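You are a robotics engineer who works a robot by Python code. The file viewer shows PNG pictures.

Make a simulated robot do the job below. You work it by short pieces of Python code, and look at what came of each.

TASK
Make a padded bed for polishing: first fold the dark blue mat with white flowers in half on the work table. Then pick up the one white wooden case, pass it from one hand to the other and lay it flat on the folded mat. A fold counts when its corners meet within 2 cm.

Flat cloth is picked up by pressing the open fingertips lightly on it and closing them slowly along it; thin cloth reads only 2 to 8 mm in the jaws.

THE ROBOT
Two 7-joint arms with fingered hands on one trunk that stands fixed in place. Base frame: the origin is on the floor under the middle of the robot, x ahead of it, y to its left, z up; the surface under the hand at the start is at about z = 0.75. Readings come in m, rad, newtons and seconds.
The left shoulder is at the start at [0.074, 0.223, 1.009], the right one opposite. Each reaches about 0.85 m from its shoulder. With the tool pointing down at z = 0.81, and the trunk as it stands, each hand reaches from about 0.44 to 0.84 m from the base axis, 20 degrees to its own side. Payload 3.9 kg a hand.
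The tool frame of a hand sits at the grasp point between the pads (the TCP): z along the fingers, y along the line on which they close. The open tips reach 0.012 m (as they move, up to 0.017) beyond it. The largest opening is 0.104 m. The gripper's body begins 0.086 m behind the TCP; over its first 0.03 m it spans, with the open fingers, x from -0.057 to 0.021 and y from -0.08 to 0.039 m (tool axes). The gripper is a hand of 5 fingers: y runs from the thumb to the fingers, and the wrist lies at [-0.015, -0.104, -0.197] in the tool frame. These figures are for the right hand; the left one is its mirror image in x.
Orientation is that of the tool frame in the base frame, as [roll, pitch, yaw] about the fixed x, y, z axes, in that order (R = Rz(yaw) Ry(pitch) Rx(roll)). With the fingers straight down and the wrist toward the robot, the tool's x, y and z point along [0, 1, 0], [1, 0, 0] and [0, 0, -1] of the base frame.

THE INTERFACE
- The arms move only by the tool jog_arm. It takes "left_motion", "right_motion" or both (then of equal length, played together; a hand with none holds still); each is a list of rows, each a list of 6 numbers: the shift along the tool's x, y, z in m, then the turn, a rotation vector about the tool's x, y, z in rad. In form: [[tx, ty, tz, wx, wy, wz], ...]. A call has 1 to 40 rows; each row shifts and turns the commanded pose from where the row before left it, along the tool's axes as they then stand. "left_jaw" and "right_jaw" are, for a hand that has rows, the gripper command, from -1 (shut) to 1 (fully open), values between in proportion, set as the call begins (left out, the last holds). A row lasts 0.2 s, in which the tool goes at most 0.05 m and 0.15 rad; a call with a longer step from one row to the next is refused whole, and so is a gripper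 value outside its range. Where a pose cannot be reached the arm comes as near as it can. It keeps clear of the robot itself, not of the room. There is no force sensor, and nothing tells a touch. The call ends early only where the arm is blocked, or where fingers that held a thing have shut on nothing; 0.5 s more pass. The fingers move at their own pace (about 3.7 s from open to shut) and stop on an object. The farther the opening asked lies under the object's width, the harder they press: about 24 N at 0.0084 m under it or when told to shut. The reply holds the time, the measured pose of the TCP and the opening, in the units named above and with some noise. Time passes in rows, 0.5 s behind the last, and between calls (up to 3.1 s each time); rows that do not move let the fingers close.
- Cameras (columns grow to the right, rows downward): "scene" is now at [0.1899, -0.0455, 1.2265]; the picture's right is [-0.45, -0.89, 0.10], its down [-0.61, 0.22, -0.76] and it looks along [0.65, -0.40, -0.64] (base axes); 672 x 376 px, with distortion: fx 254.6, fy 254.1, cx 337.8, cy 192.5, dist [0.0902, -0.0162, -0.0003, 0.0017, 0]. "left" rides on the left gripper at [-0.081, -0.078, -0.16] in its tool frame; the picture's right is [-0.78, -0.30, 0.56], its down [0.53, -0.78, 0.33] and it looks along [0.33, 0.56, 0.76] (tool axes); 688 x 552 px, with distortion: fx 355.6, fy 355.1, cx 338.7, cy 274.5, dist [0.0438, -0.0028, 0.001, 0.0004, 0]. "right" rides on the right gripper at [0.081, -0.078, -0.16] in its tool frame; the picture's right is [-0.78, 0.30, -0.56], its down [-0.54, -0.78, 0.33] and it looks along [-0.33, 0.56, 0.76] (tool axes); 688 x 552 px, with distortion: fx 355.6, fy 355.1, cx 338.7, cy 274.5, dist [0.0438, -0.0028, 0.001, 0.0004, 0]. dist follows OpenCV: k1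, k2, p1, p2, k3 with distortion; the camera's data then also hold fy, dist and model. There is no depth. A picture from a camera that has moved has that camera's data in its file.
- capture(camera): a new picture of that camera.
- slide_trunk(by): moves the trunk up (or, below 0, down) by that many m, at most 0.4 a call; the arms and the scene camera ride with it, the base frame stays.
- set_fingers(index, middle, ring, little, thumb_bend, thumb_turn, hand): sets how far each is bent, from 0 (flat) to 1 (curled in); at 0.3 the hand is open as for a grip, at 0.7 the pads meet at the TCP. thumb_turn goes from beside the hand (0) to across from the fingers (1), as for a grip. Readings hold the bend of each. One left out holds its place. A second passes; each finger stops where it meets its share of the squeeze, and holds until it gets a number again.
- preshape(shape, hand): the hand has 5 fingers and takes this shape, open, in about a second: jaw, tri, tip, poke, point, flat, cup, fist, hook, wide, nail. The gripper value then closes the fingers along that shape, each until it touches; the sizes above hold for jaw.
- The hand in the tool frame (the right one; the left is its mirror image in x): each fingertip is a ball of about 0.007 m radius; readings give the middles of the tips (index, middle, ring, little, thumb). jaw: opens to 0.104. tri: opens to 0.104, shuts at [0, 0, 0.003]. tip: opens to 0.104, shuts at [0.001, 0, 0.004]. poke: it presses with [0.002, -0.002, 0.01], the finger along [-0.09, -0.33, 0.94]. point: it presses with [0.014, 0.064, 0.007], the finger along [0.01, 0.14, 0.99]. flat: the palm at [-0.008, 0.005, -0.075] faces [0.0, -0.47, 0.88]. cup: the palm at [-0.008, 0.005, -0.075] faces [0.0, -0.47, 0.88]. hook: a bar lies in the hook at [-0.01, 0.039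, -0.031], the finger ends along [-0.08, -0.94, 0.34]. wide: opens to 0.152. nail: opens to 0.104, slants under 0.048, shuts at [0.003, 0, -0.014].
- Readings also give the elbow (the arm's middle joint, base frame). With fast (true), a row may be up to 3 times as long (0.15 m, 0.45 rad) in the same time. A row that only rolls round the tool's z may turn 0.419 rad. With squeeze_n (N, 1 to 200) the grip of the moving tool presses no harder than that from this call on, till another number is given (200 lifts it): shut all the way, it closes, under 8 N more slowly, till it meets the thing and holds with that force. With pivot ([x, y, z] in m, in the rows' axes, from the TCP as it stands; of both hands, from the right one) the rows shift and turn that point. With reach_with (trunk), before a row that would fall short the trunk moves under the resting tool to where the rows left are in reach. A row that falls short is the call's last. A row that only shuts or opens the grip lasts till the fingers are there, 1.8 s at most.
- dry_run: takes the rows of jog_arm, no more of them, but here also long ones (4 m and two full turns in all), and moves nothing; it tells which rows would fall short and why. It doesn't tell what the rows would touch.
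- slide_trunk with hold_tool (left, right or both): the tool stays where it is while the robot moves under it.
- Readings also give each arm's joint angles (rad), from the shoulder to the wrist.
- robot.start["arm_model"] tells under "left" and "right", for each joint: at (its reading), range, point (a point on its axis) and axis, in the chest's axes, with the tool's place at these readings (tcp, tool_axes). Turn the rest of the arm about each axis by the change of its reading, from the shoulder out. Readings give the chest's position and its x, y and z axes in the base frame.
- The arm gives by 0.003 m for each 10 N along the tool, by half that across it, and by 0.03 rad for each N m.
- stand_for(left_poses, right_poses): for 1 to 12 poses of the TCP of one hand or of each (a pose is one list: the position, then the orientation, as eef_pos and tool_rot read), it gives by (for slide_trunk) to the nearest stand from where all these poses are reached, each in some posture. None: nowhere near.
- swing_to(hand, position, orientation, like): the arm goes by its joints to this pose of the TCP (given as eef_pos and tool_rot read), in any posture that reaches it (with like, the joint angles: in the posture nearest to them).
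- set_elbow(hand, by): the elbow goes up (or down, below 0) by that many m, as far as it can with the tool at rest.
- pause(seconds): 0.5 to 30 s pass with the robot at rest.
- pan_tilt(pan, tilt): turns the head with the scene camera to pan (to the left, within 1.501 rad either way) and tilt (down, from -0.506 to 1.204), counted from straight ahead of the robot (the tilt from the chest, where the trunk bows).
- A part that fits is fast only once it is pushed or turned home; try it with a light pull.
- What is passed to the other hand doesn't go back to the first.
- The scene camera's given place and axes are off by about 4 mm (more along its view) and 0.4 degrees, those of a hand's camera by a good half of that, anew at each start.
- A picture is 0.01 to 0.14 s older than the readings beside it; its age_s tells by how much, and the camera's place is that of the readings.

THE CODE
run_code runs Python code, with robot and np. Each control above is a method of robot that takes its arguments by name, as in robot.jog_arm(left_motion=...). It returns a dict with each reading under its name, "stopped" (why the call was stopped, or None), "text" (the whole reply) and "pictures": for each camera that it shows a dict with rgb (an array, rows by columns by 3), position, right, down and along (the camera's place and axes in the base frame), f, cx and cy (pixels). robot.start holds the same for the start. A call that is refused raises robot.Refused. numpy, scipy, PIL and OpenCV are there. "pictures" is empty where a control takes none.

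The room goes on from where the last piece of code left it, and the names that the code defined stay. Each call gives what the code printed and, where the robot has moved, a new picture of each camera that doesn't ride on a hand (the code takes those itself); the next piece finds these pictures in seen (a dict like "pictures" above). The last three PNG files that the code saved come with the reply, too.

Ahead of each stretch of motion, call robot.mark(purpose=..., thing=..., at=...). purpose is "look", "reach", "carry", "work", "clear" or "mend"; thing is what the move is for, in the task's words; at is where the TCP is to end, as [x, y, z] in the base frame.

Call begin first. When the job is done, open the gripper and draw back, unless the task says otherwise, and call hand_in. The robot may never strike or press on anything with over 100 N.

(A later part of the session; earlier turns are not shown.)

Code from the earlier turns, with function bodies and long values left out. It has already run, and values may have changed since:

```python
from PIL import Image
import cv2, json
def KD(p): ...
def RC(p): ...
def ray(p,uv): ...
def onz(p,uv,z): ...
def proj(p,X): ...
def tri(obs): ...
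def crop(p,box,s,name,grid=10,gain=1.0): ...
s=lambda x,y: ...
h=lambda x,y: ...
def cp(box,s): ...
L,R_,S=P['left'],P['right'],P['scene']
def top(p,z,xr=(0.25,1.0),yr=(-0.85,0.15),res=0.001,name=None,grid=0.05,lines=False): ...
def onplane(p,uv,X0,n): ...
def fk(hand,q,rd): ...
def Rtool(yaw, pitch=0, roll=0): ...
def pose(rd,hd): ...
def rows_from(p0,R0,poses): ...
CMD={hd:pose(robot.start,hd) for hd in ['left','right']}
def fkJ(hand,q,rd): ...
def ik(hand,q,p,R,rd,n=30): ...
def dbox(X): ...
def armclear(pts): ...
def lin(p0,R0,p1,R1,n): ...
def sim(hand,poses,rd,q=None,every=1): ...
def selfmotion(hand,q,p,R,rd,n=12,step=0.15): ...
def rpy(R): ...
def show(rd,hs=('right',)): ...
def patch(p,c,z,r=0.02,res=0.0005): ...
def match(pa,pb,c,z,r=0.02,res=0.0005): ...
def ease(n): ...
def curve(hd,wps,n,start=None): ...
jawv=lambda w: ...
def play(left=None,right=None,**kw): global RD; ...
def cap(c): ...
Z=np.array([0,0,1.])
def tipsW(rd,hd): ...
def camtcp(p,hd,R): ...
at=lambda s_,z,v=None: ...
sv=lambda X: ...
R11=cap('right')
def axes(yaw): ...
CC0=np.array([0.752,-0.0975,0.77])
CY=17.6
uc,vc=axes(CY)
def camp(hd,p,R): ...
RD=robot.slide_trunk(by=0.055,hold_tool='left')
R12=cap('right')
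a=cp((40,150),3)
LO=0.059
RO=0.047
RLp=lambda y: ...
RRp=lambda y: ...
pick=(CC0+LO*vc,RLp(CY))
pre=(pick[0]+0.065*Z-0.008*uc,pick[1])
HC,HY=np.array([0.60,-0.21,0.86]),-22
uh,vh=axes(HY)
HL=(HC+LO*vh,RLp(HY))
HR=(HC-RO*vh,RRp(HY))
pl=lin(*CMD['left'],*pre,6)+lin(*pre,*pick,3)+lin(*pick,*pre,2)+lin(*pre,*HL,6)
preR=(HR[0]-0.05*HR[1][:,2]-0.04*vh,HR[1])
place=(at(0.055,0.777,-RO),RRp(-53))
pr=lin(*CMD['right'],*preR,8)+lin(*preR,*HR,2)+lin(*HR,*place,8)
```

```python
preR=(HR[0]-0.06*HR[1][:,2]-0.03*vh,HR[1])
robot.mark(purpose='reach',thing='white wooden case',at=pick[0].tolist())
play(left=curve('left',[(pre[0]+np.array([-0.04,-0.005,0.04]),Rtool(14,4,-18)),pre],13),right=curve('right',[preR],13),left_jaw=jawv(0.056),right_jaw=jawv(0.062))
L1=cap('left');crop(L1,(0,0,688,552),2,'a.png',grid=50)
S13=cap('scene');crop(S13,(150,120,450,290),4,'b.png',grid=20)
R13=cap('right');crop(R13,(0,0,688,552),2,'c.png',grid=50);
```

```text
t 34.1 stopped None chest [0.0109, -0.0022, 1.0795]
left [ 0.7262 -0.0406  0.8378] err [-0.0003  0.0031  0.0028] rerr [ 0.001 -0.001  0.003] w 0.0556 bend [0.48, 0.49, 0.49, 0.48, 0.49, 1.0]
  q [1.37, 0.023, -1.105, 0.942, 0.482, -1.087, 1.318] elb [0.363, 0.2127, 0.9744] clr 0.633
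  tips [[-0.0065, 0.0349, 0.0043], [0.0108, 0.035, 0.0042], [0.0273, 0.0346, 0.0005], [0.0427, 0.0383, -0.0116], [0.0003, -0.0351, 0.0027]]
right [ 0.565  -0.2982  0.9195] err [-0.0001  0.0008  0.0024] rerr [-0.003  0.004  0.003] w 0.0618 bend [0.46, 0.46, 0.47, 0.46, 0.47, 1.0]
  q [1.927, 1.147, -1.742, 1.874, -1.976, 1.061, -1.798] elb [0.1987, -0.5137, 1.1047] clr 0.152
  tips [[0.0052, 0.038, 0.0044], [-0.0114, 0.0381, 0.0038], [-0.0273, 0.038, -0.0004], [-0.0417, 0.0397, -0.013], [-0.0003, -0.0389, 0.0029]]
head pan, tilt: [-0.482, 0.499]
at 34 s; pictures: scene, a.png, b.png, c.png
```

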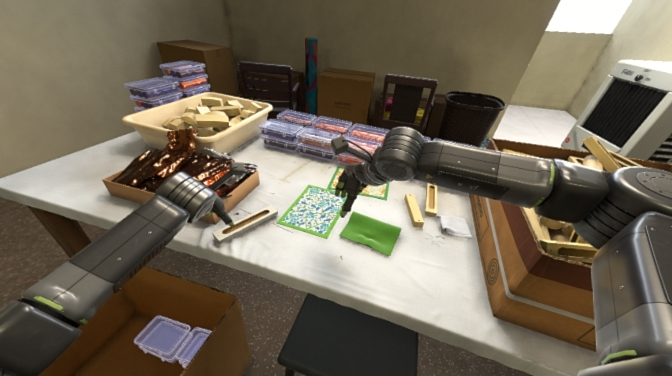

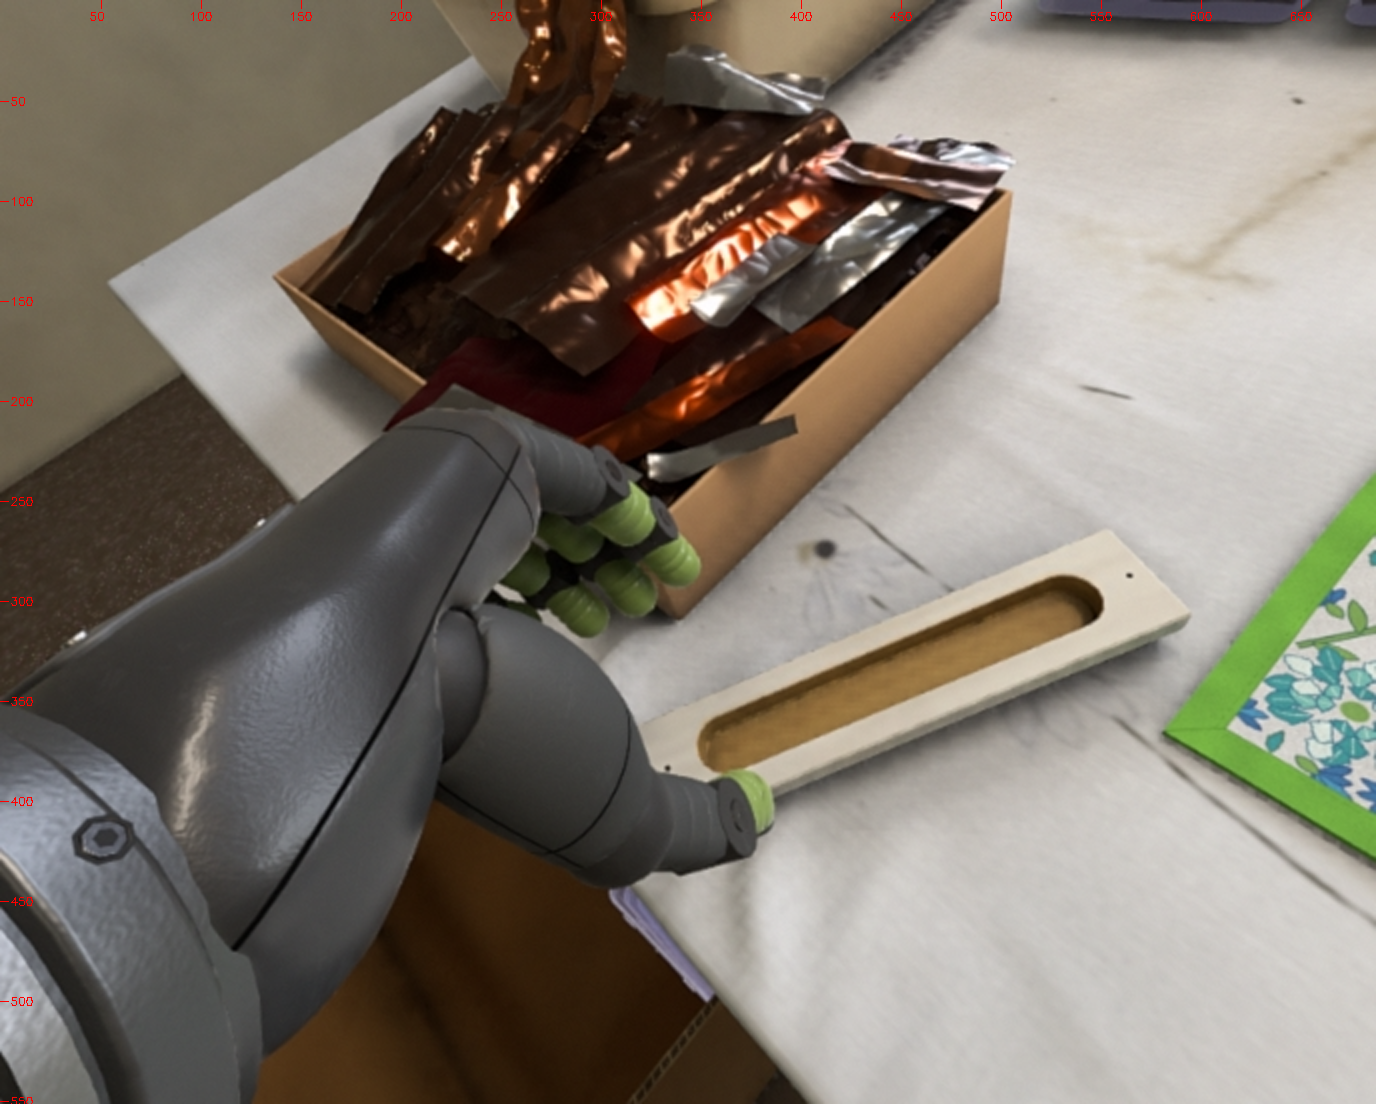

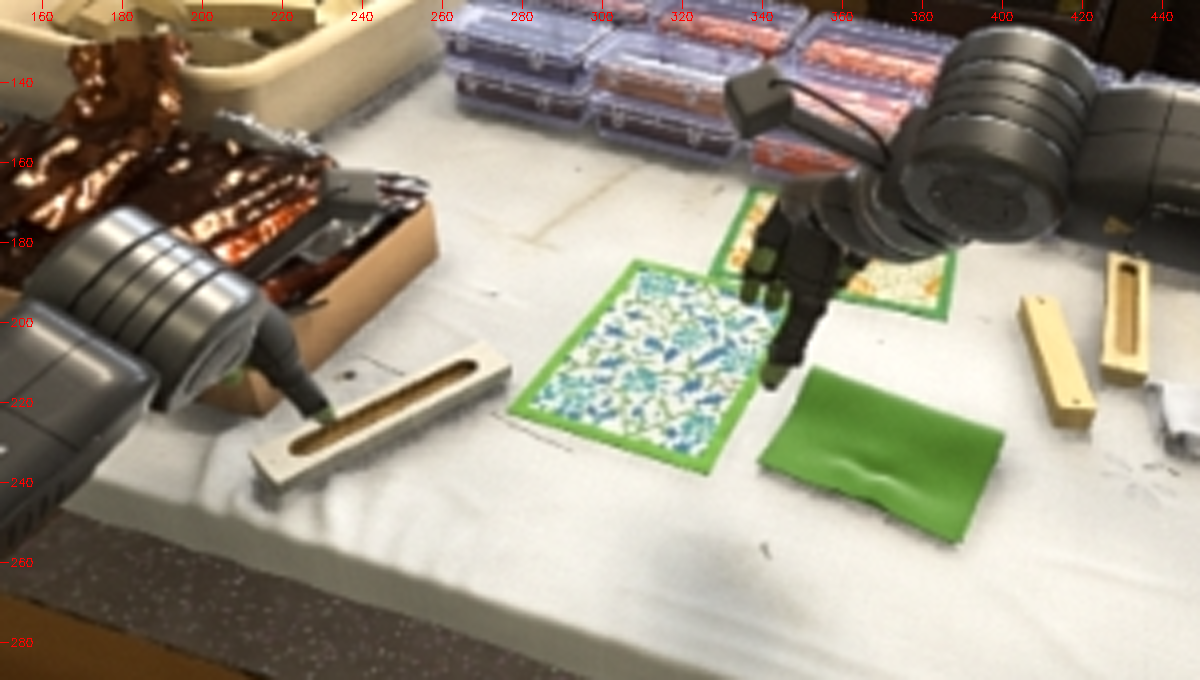

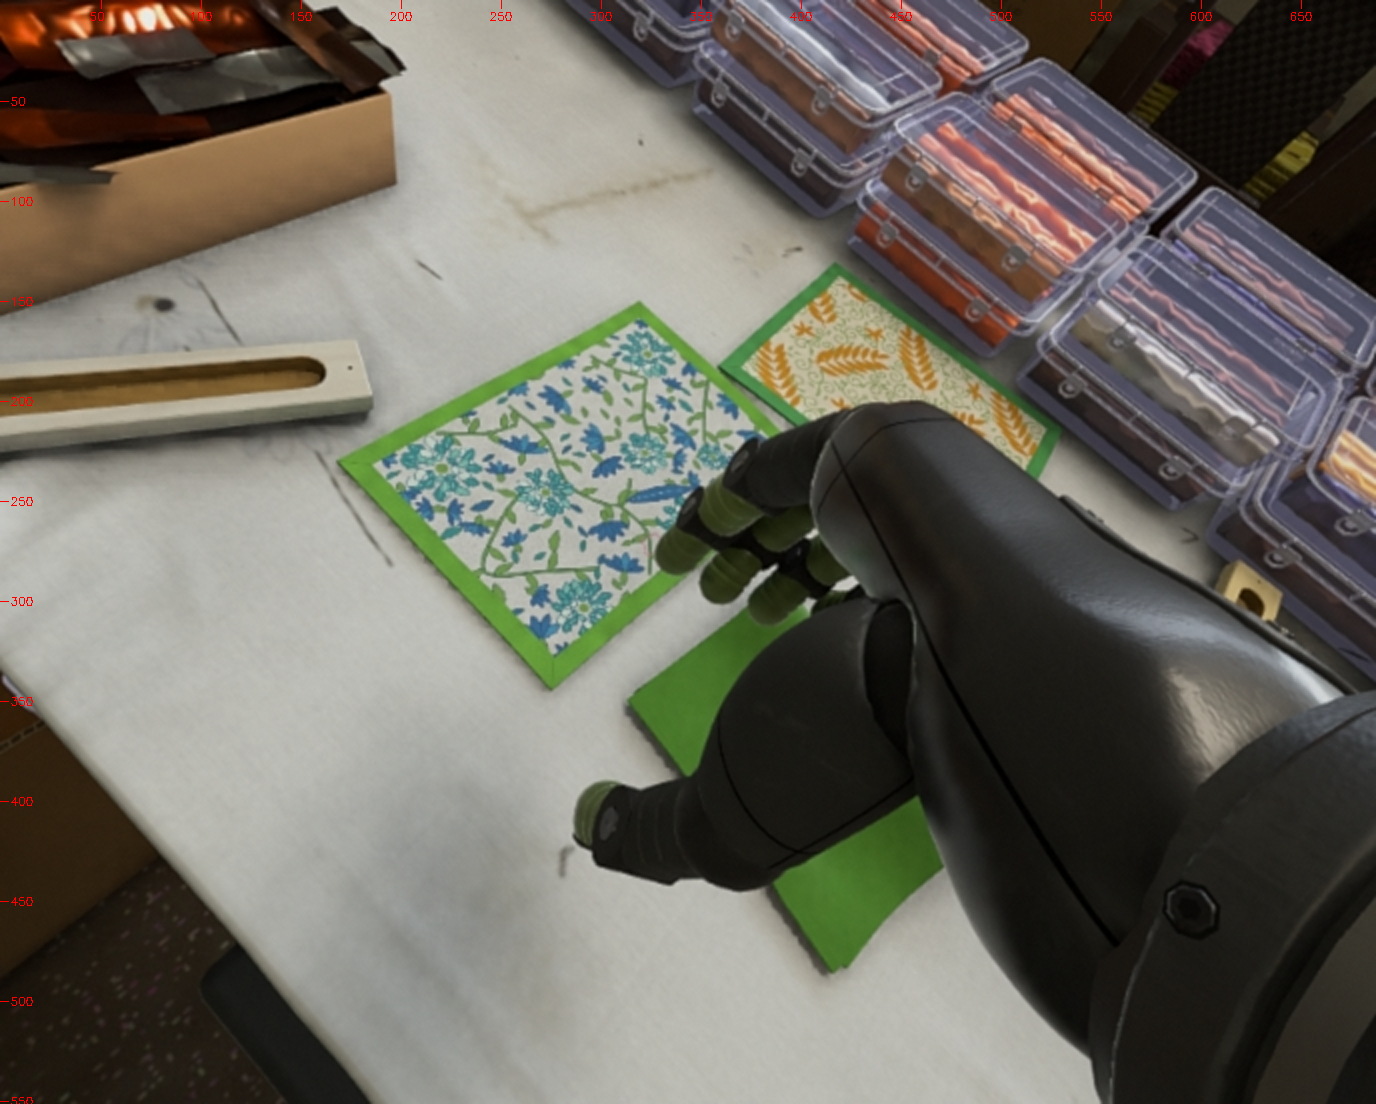

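```python
a=cp((320,120),6)
for n,l0,l1,r1 in [('hole1',a(717,159),h(1129.5,575),h(350,367.5)),('c1',a(676,97),h(1111,529),h(356,340)),('c2',a(820,165),h(1190,612),h(371,394)),('spot',a(278,397),h(825,549),h(164,304)),('matNL',h(929,366),h(1165,733),h(338,462))]:
    print(n,'LL',tri([(L,l0),(L1,l1)]),'LR',tri([(L1,l1),(R13,r1)]))
print('hole2',tri([(L,a(141,847)),(L1,h(667,768))]))
print('box',tri([(L,a(90,650)),(L1,h(679,619))]))
for z in (0.771,0.774):
    h1,h2,c1,c2=[onz(L1,h(*q),z) for q in [(1129.5,575),(667,768),(1111,529),(1190,612)]]
    d=h2-h1;print(z,h1,h2,(h1+h2)/2,np.linalg.norm(d),np.degrees(np.arctan2(d[1],d[0]))-90,np.linalg.norm(c1-c2),((c1+c2)/2-(h1+h2)/2)@vc)
print(camtcp(L1,'left',pose(RD,'left')[1]))
T=tipsW(RD,'left');print(proj(L1,T)*2)
print('foil',tri([(L,h(668,308)),(L1,h(794,414))]),tri([(L,h(474,392)),(L1,h(455,383))]))
```

```text
hole1 LL (array([ 0.7832, -0.1795,  0.7715]), [0.0003, 0.0003]) LR (array([ 0.7816, -0.1784,  0.7737]), [0.0, 0.0])
c1 LL (array([ 0.8039, -0.1806,  0.7704]), [0.0004, 0.0004]) LR (array([ 0.8009, -0.1788,  0.7741]), [0.0, 0.0])
c2 LL (array([ 0.7683, -0.1926,  0.7693]), [0.0005, 0.0005]) LR (array([ 0.7659, -0.1904,  0.7734]), [0.0002, 0.0002])
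spot LL (array([ 0.8264, -0.0804,  0.7501]), [0.0005, 0.0005]) LR (array([ 0.8247, -0.0801,  0.7521]), [0.0001, 0.0001])
matNL LL (array([ 0.7356, -0.1786,  0.7503]), [0.0004, 0.0004]) LR (array([ 0.7344, -0.1772,  0.7534]), [0.0002, 0.0002])
hole2 (array([ 0.7264, -0.0181,  0.7735]), [0.0004, 0.0004])
box (array([ 0.7997, -0.0151,  0.7498]), [0.0003, 0.0003])
0.771 [ 0.7832 -0.1795  0.771 ] [ 0.7271 -0.017   0.771 ] [ 0.7552 -0.0982  0.771 ] 0.17190580965232988 19.044250960645215 0.037867645145654154 -0.09241848951255723
0.774 [ 0.7814 -0.1783  0.774 ] [ 0.7261 -0.0178  0.774 ] [ 0.7538 -0.098   0.774 ] 0.1697224166423511 19.044250960645215 0.037386684369037054 -0.09124467296498028
[ 0.7263 -0.0411  0.836 ]
[[675.4449 569.2019]
 [631.2418 598.6192]
 [583.9203 623.7336]
 [518.0972 628.9512]
 [735.1036 810.7033]]
foil (array([ 0.8521, -0.0751,  0.8062]), [0.001, 0.001]) (array([0.8954, 0.0754, 0.8233]), [0.0021, 0.0021])
at 34 s; pictures: none, as the robot has not moved
```

```python
CC0=np.array([0.7542,-0.098,0.0]);CY=19.0;uc,vc=axes(CY)
def overlay(p,box,sc,pts,name,gain=1.0):
    im=crop(p,box,sc,None,grid=0,gain=gain)
    for u_ in proj(p,pts): cv2.circle(im,(int((u_[0]-box[0]+.5)*sc),int((u_[1]-box[1]+.5)*sc)),2,(255,0,0),-1)
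    Image.fromarray(im).save(name)
c2=np.array([0.7659,-0.1904,0.7734])
overlay(R13,(110,160,200,230),12,[c2-Z*d+vc*k for d in (0,0.005,0.01,0.015,0.02) for k in (0,0.03)],'a.png')
b=cp((0,0),6);c2b=onz(R_,b(997,392),0.7734)
overlay(R_,(110,20,200,90),12,[c2b-Z*d+vc*k for d in (0,0.005,0.01,0.015,0.02) for k in (0,0.03)],'b.png')
```

```text
at 34 s; pictures: a.png, b.png
```

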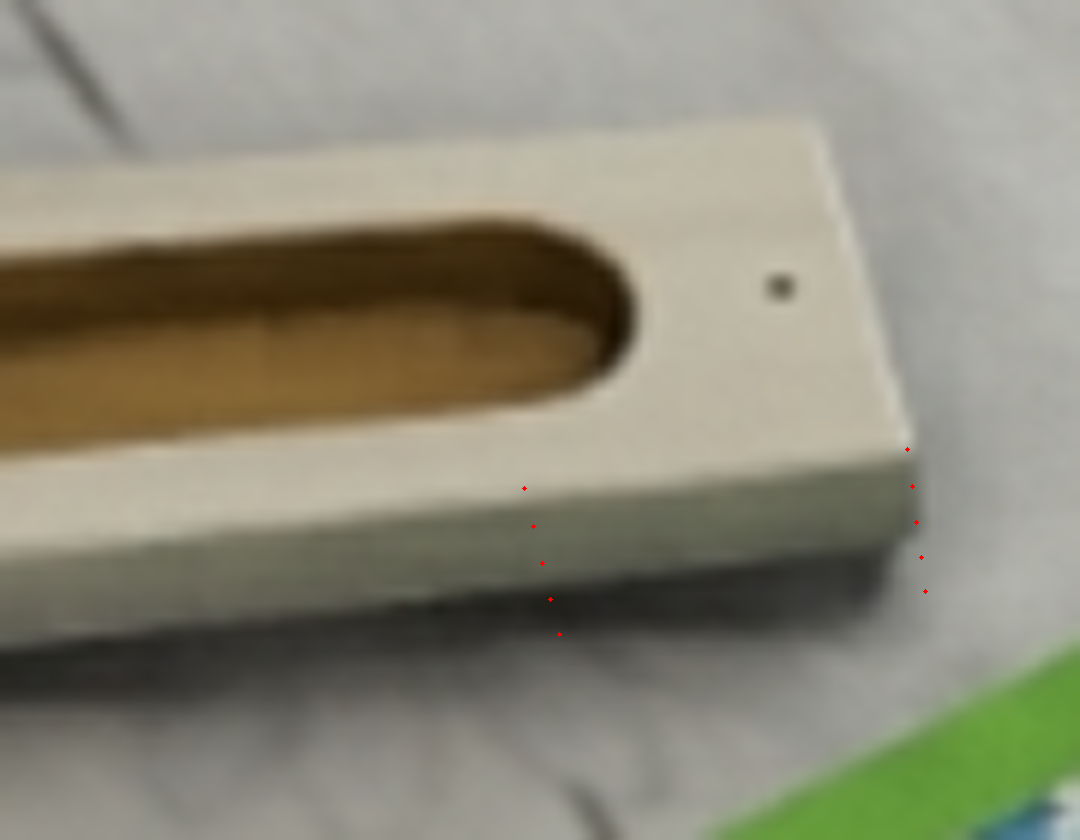

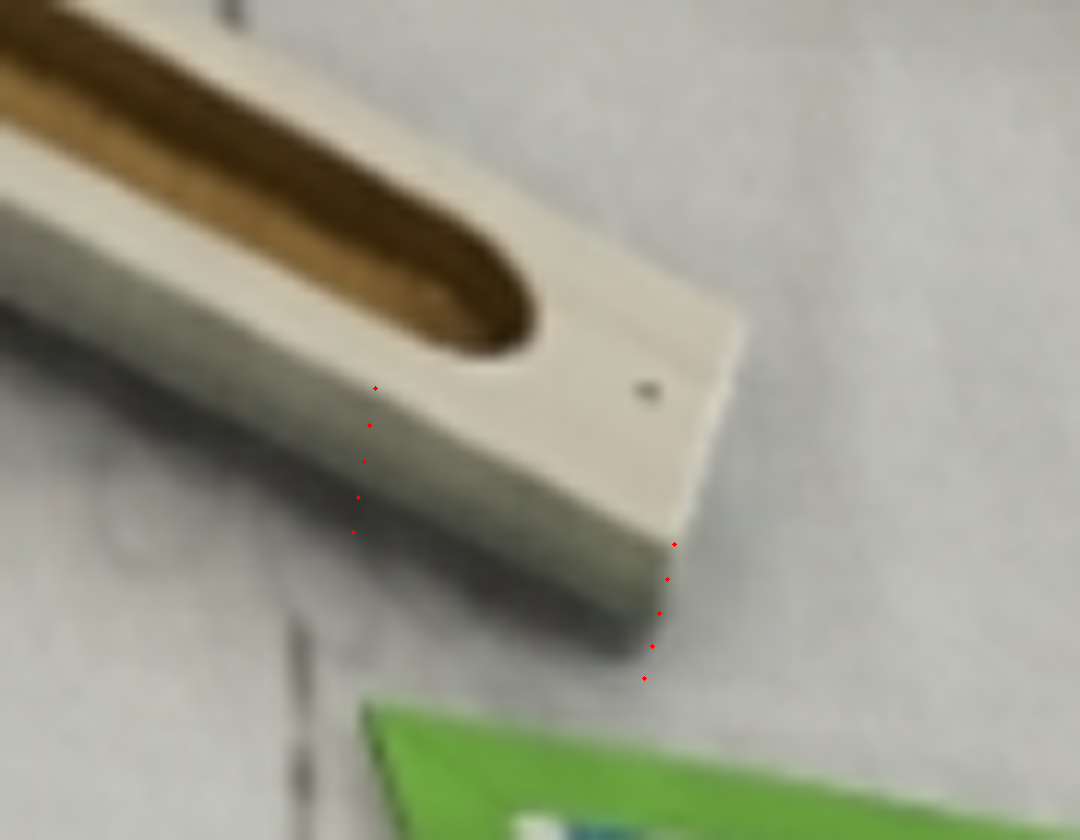

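```python
CMD['left']=(CMD['left'][0]+np.array([0,0.0022,0.001]),CMD['left'][1])
LO=0.058
pick=(CC0+LO*vc+0.7697*Z,Rtool(CY,4.5,-22))
robot.mark(purpose='reach',thing='white wooden case',at=pick[0].tolist())
play(left=curve('left',[(pick[0]+0.03*Z-0.002*uc,pick[1]),pick],8))
print(tipsW(RD,'left'))
L2=cap('left');crop(L2,(200,150,688,500),3,'a.png',grid=50)
```

```text
t 36.2 stopped None chest [0.0108, -0.0023, 1.08]
left [ 0.7345 -0.0448  0.7697] err [-0.0008 -0.0016  0.    ] rerr [-0.002 -0.002  0.004] w 0.0556 bend [0.48, 0.49, 0.49, 0.48, 0.49, 1.0]
  q [1.374, -0.03, -1.323, 0.745, 0.555, -0.89, 1.435] elb [0.3584, 0.1957, 0.9748] clr 0.630
  tips [[-0.0065, 0.0349, 0.0043], [0.0108, 0.035, 0.0042], [0.0273, 0.0346, 0.0005], [0.0427, 0.0383, -0.0116], [0.0003, -0.0351, 0.0027]]
head pan, tilt: [-0.482, 0.499]
[[ 0.77   -0.0408  0.771 ]
 [ 0.7654 -0.0254  0.7646]
 [ 0.7599 -0.0096  0.7618]
 [ 0.7569  0.0092  0.7676]
 [ 0.7018 -0.0567  0.7642]]
at 36 s; pictures: scene, a.png
```

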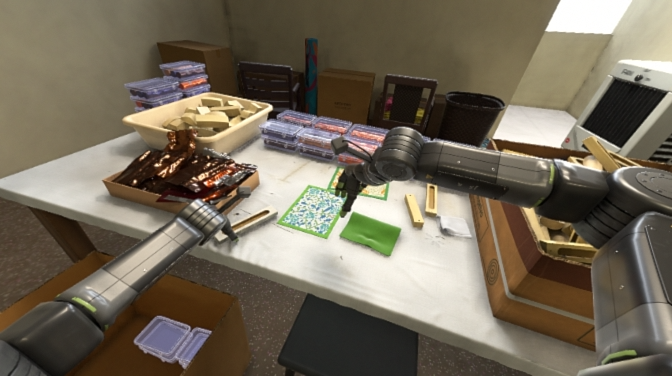

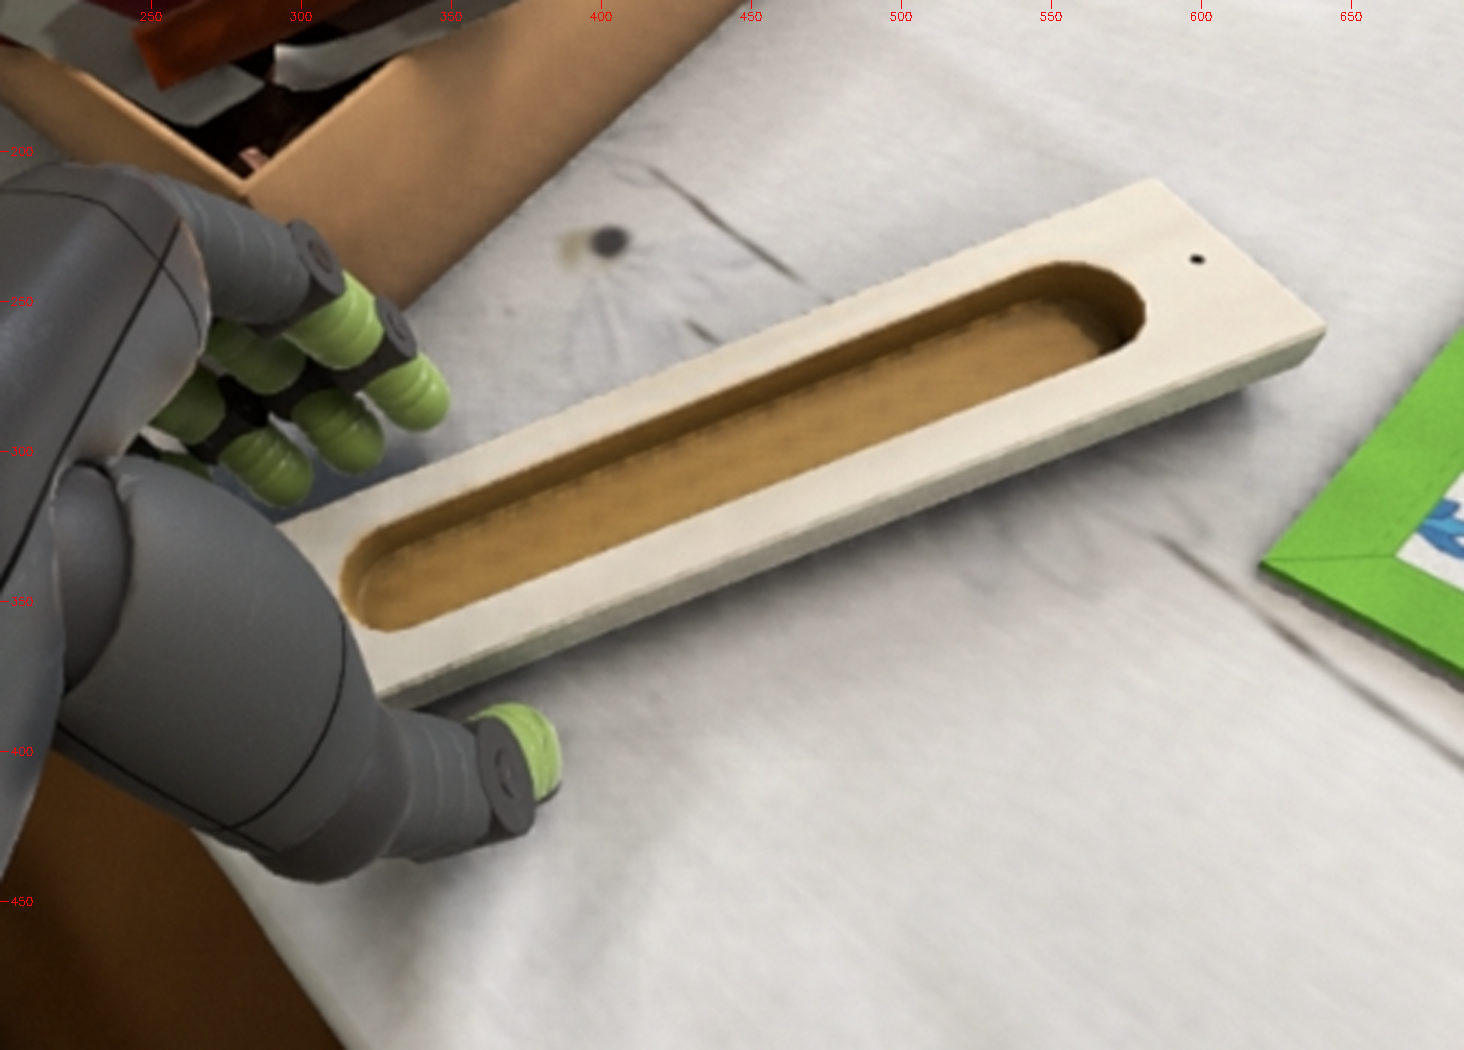

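```python
a=cp((200,150),3)
print(tri([(L2,a(1197,259)),(R13,h(350,367.5))]),tri([(L2,a(1197,259)),(L1,h(1129.5,575))]))
play(left=[(pick[0]+0.0008*uc,pick[1])]*5,left_jaw=jawv(0.028),squeeze_n=18)
L3=cap('left');crop(L3,(200,150,688,500),3,'a.png',grid=50);print(tipsW(RD,'left'))
```

```text
(array([ 0.7816, -0.1783,  0.7735]), [0.0002, 0.0002]) (array([ 0.7831, -0.1795,  0.7711]), [0.0, 0.0])
t 37.9 stopped None chest [0.0122, -0.0029, 1.08]
left [ 0.7358 -0.0427  0.769 ] err [-0.0003  0.0002 -0.0007] rerr [-0.002  0.002  0.004] w 0.0342 bend [0.56, 0.57, 0.58, 0.6, 0.57, 1.0]
  q [1.386, -0.03, -1.356, 0.737, 0.583, -0.878, 1.443] elb [0.362, 0.1943, 0.9744] clr 0.631
  tips [[-0.0051, 0.0247, 0.004], [0.0103, 0.0245, 0.0039], [0.0275, 0.0231, 0.0007], [0.0437, 0.022, -0.0125], [-0.0008, -0.024, 0.0031]]
head pan, tilt: [-0.482, 0.499]
[[ 0.7612 -0.0406  0.7692]
 [ 0.7569 -0.0269  0.7636]
 [ 0.7503 -0.0111  0.76  ]
 [ 0.7423  0.0073  0.7661]
 [ 0.714  -0.0522  0.7645]]
at 38 s; pictures: scene, a.png
```

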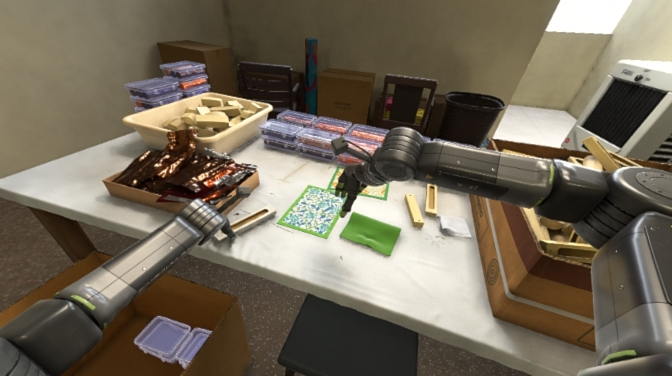

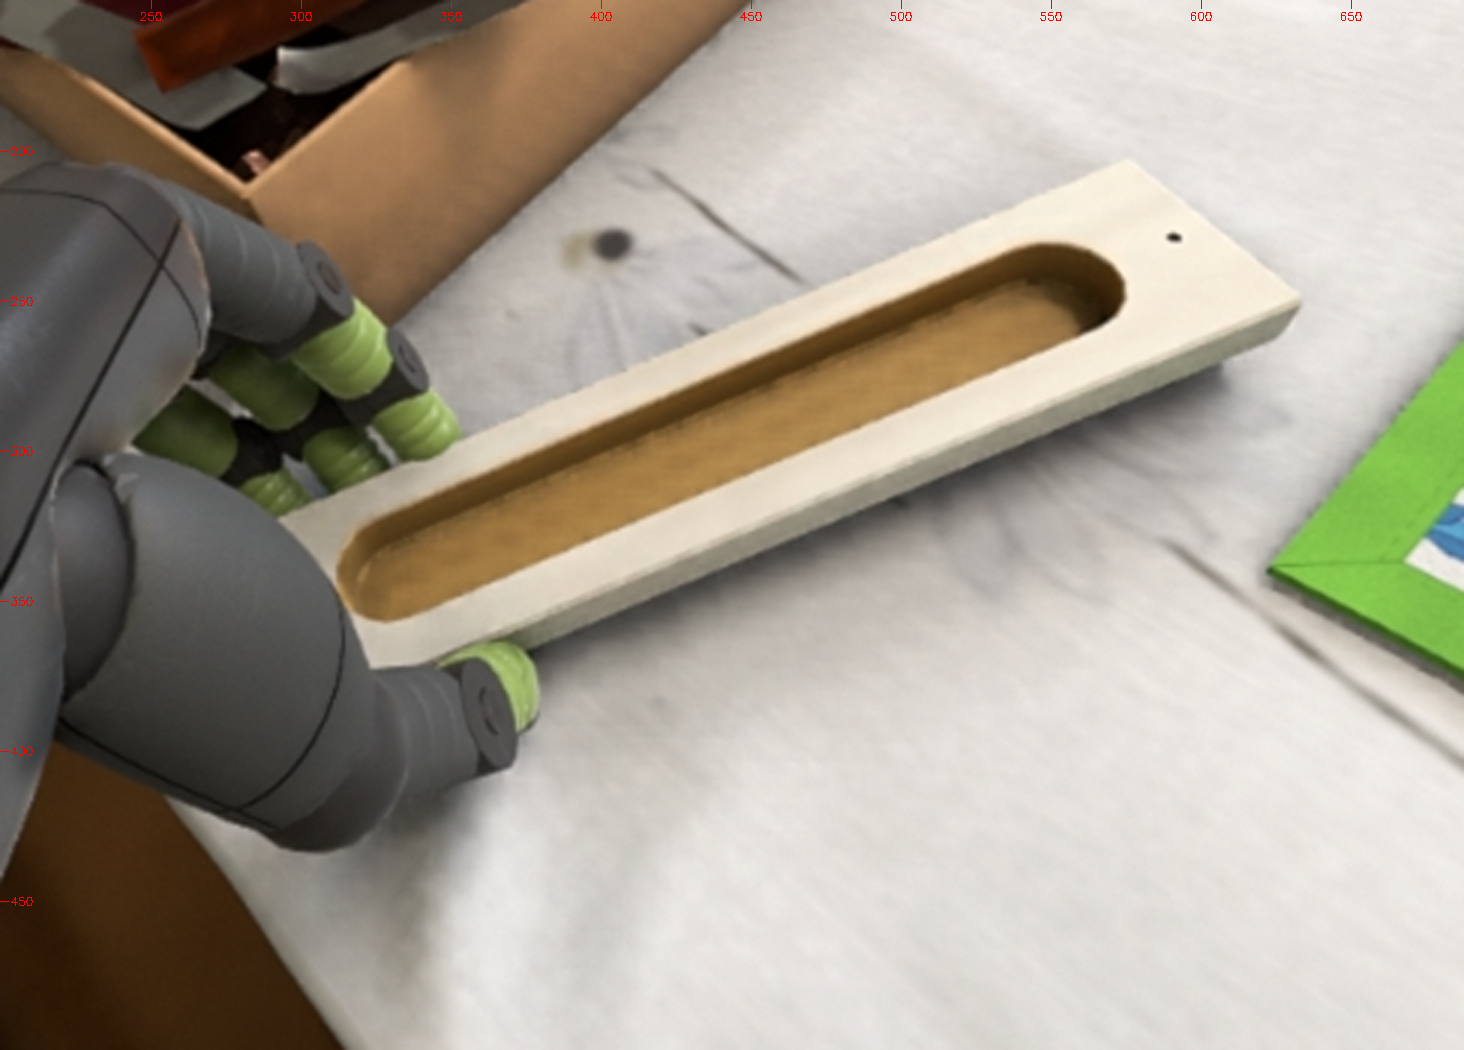

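```python
HL=(HC+LO*vh,Rtool(HY,4.5,-22))
robot.mark(purpose='carry',thing='white wooden case',at=HL[0].tolist())
play(left=curve('left',[(pick[0]+0.045*Z-0.006*uc,pick[1])],6))
L4=cap('left');crop(L4,(200,150,688,500),3,'a.png',grid=50)
R14=cap('right');crop(R14,(0,50,300,300),3,'b.png',grid=50);
```

```text
t 39.5 stopped None chest [0.0122, -0.0029, 1.08]
left [ 0.7308 -0.0459  0.8146] err [ 0.0012 -0.0008 -0.0001] rerr [-0.002  0.002  0.004] w 0.0341 bend [0.56, 0.57, 0.59, 0.6, 0.57, 1.0]
  q [1.438, 0.009, -1.318, 0.855, 0.602, -0.995, 1.438] elb [0.3675, 0.2078, 0.9905] clr 0.627
  tips [[-0.0059, 0.0242, 0.0037], [0.0103, 0.0245, 0.0039], [0.0271, 0.0233, 0.0006], [0.0437, 0.022, -0.0125], [0.0003, -0.0235, 0.0026]]
head pan, tilt: [-0.482, 0.499]
at 40 s; pictures: scene, a.png, b.png
```

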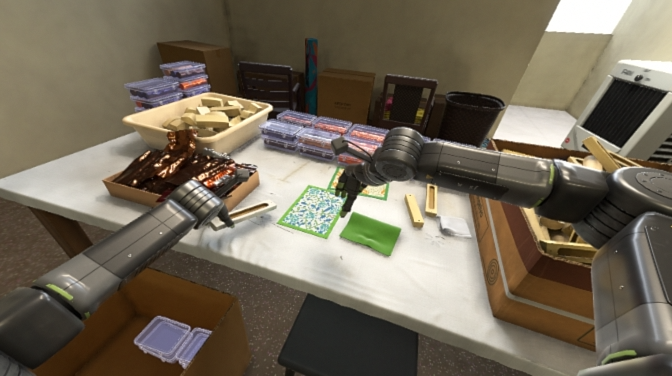

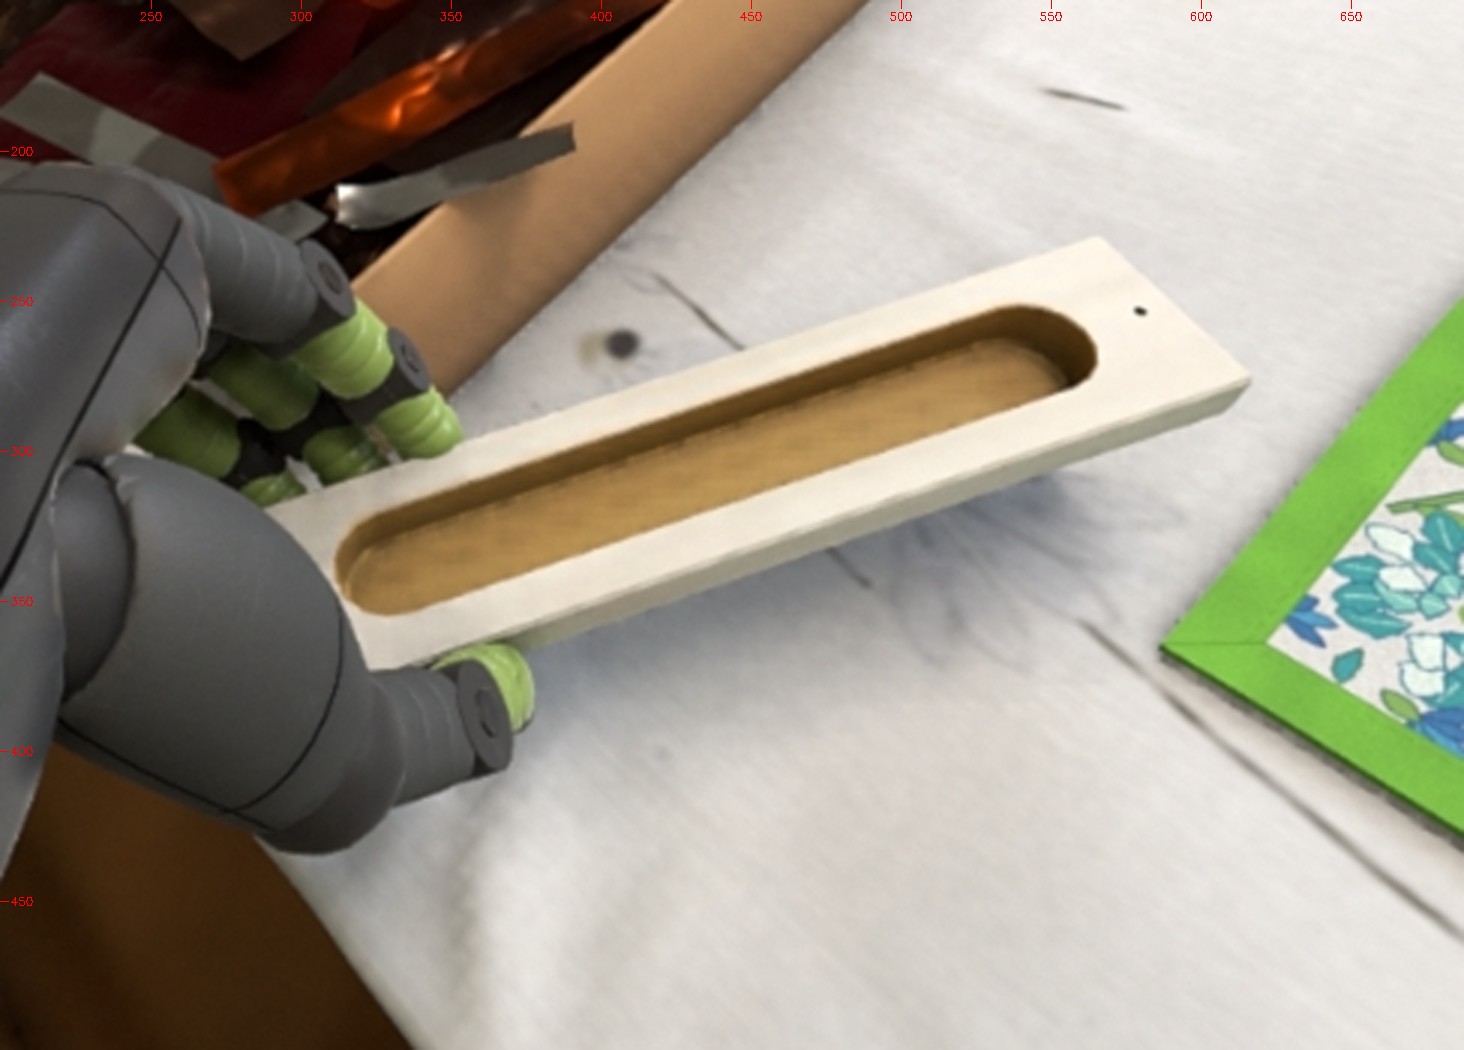

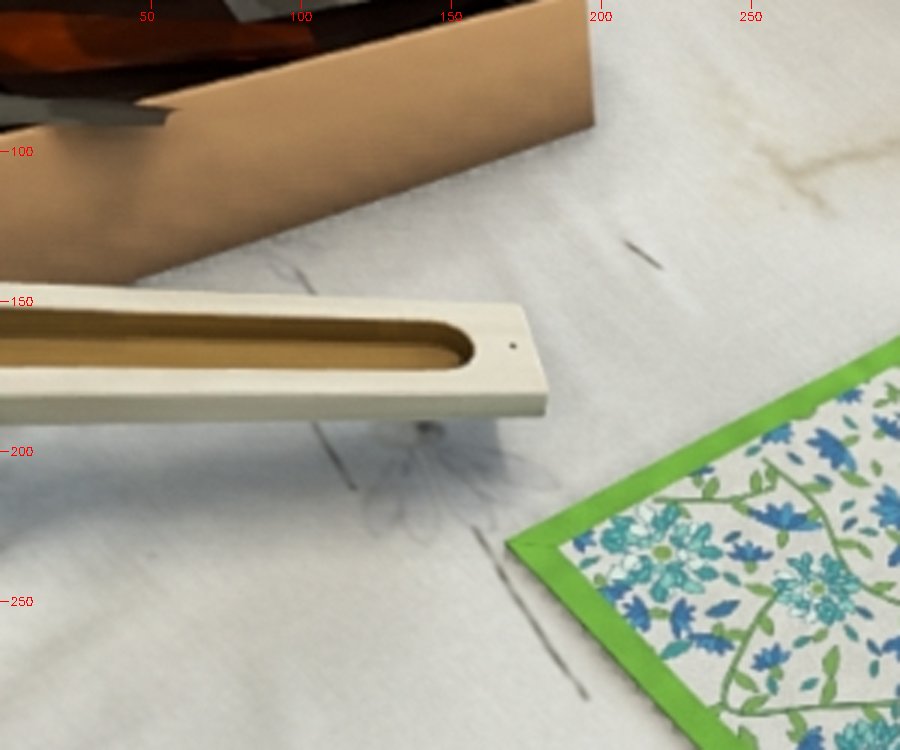

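```python
b=cp((0,50),3)
h1=tri([(L4,a(1140,311)),(R14,b(513,345))]);c1=tri([(L4,a(1099,235)),(R14,b(521,304))]);c2=tri([(L4,a(1251,377)),(R14,b(547,393))])
print(h1,c1,c2)
pl_,Rl_=pose(RD,'left');d=h1[0]-(pl_+0.004*Z);sag=np.degrees(np.arcsin(-d[2]/np.linalg.norm(d)));print('sag',sag,'yaw',np.degrees(np.arctan2(d[1],d[0]))+90)
if sag<12:
    HL=(HC+LO*vh,Rtool(HY-1,4.5,-22-sag))
    play(left=curve('left',[((CMD['left'][0]+HL[0])/2+np.array([0.006,-0.006,0.008]),Rtool(0,4.5,-22-sag*0.7)),HL],11))
    L5=cap('left');crop(L5,(200,150,688,500),3,'a.png',grid=50)
    R15=cap('right');crop(R15,(0,120,460,480),3,'b.png',grid=50);
    S15=cap('scene');crop(S15,(170,90,450,270),4,'c.png',grid=20)
```

```text
(array([ 0.7827, -0.177 ,  0.7992]), [0.0003, 0.0003]) (array([ 0.8033, -0.1766,  0.7978]), [0.0001, 0.0001]) (array([ 0.7665, -0.1894,  0.7974]), [0.0002, 0.0002])
sag 7.822073941566384 yaw 21.595007882549652
t 42.1 stopped None chest [0.0123, -0.0029, 1.0796]
left [ 0.6204 -0.1578  0.8611] err [-0.0013 -0.0016  0.0011] rerr [ 0.001 -0.003 -0.002] w 0.0341 bend [0.56, 0.57, 0.59, 0.6, 0.57, 1.0]
  q [1.415, 0.07, -1.237, 1.1, 1.164, -0.827, 0.71] elb [0.3636, 0.2228, 0.985] clr 0.586
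  tips [[-0.0059, 0.0242, 0.0037], [0.0103, 0.0245, 0.0039], [0.0271, 0.0233, 0.0006], [0.0437, 0.022, -0.0125], [0.0003, -0.0235, 0.0026]]
head pan, tilt: [-0.482, 0.499]
at 42 s; pictures: scene, a.png, b.png, c.png
```

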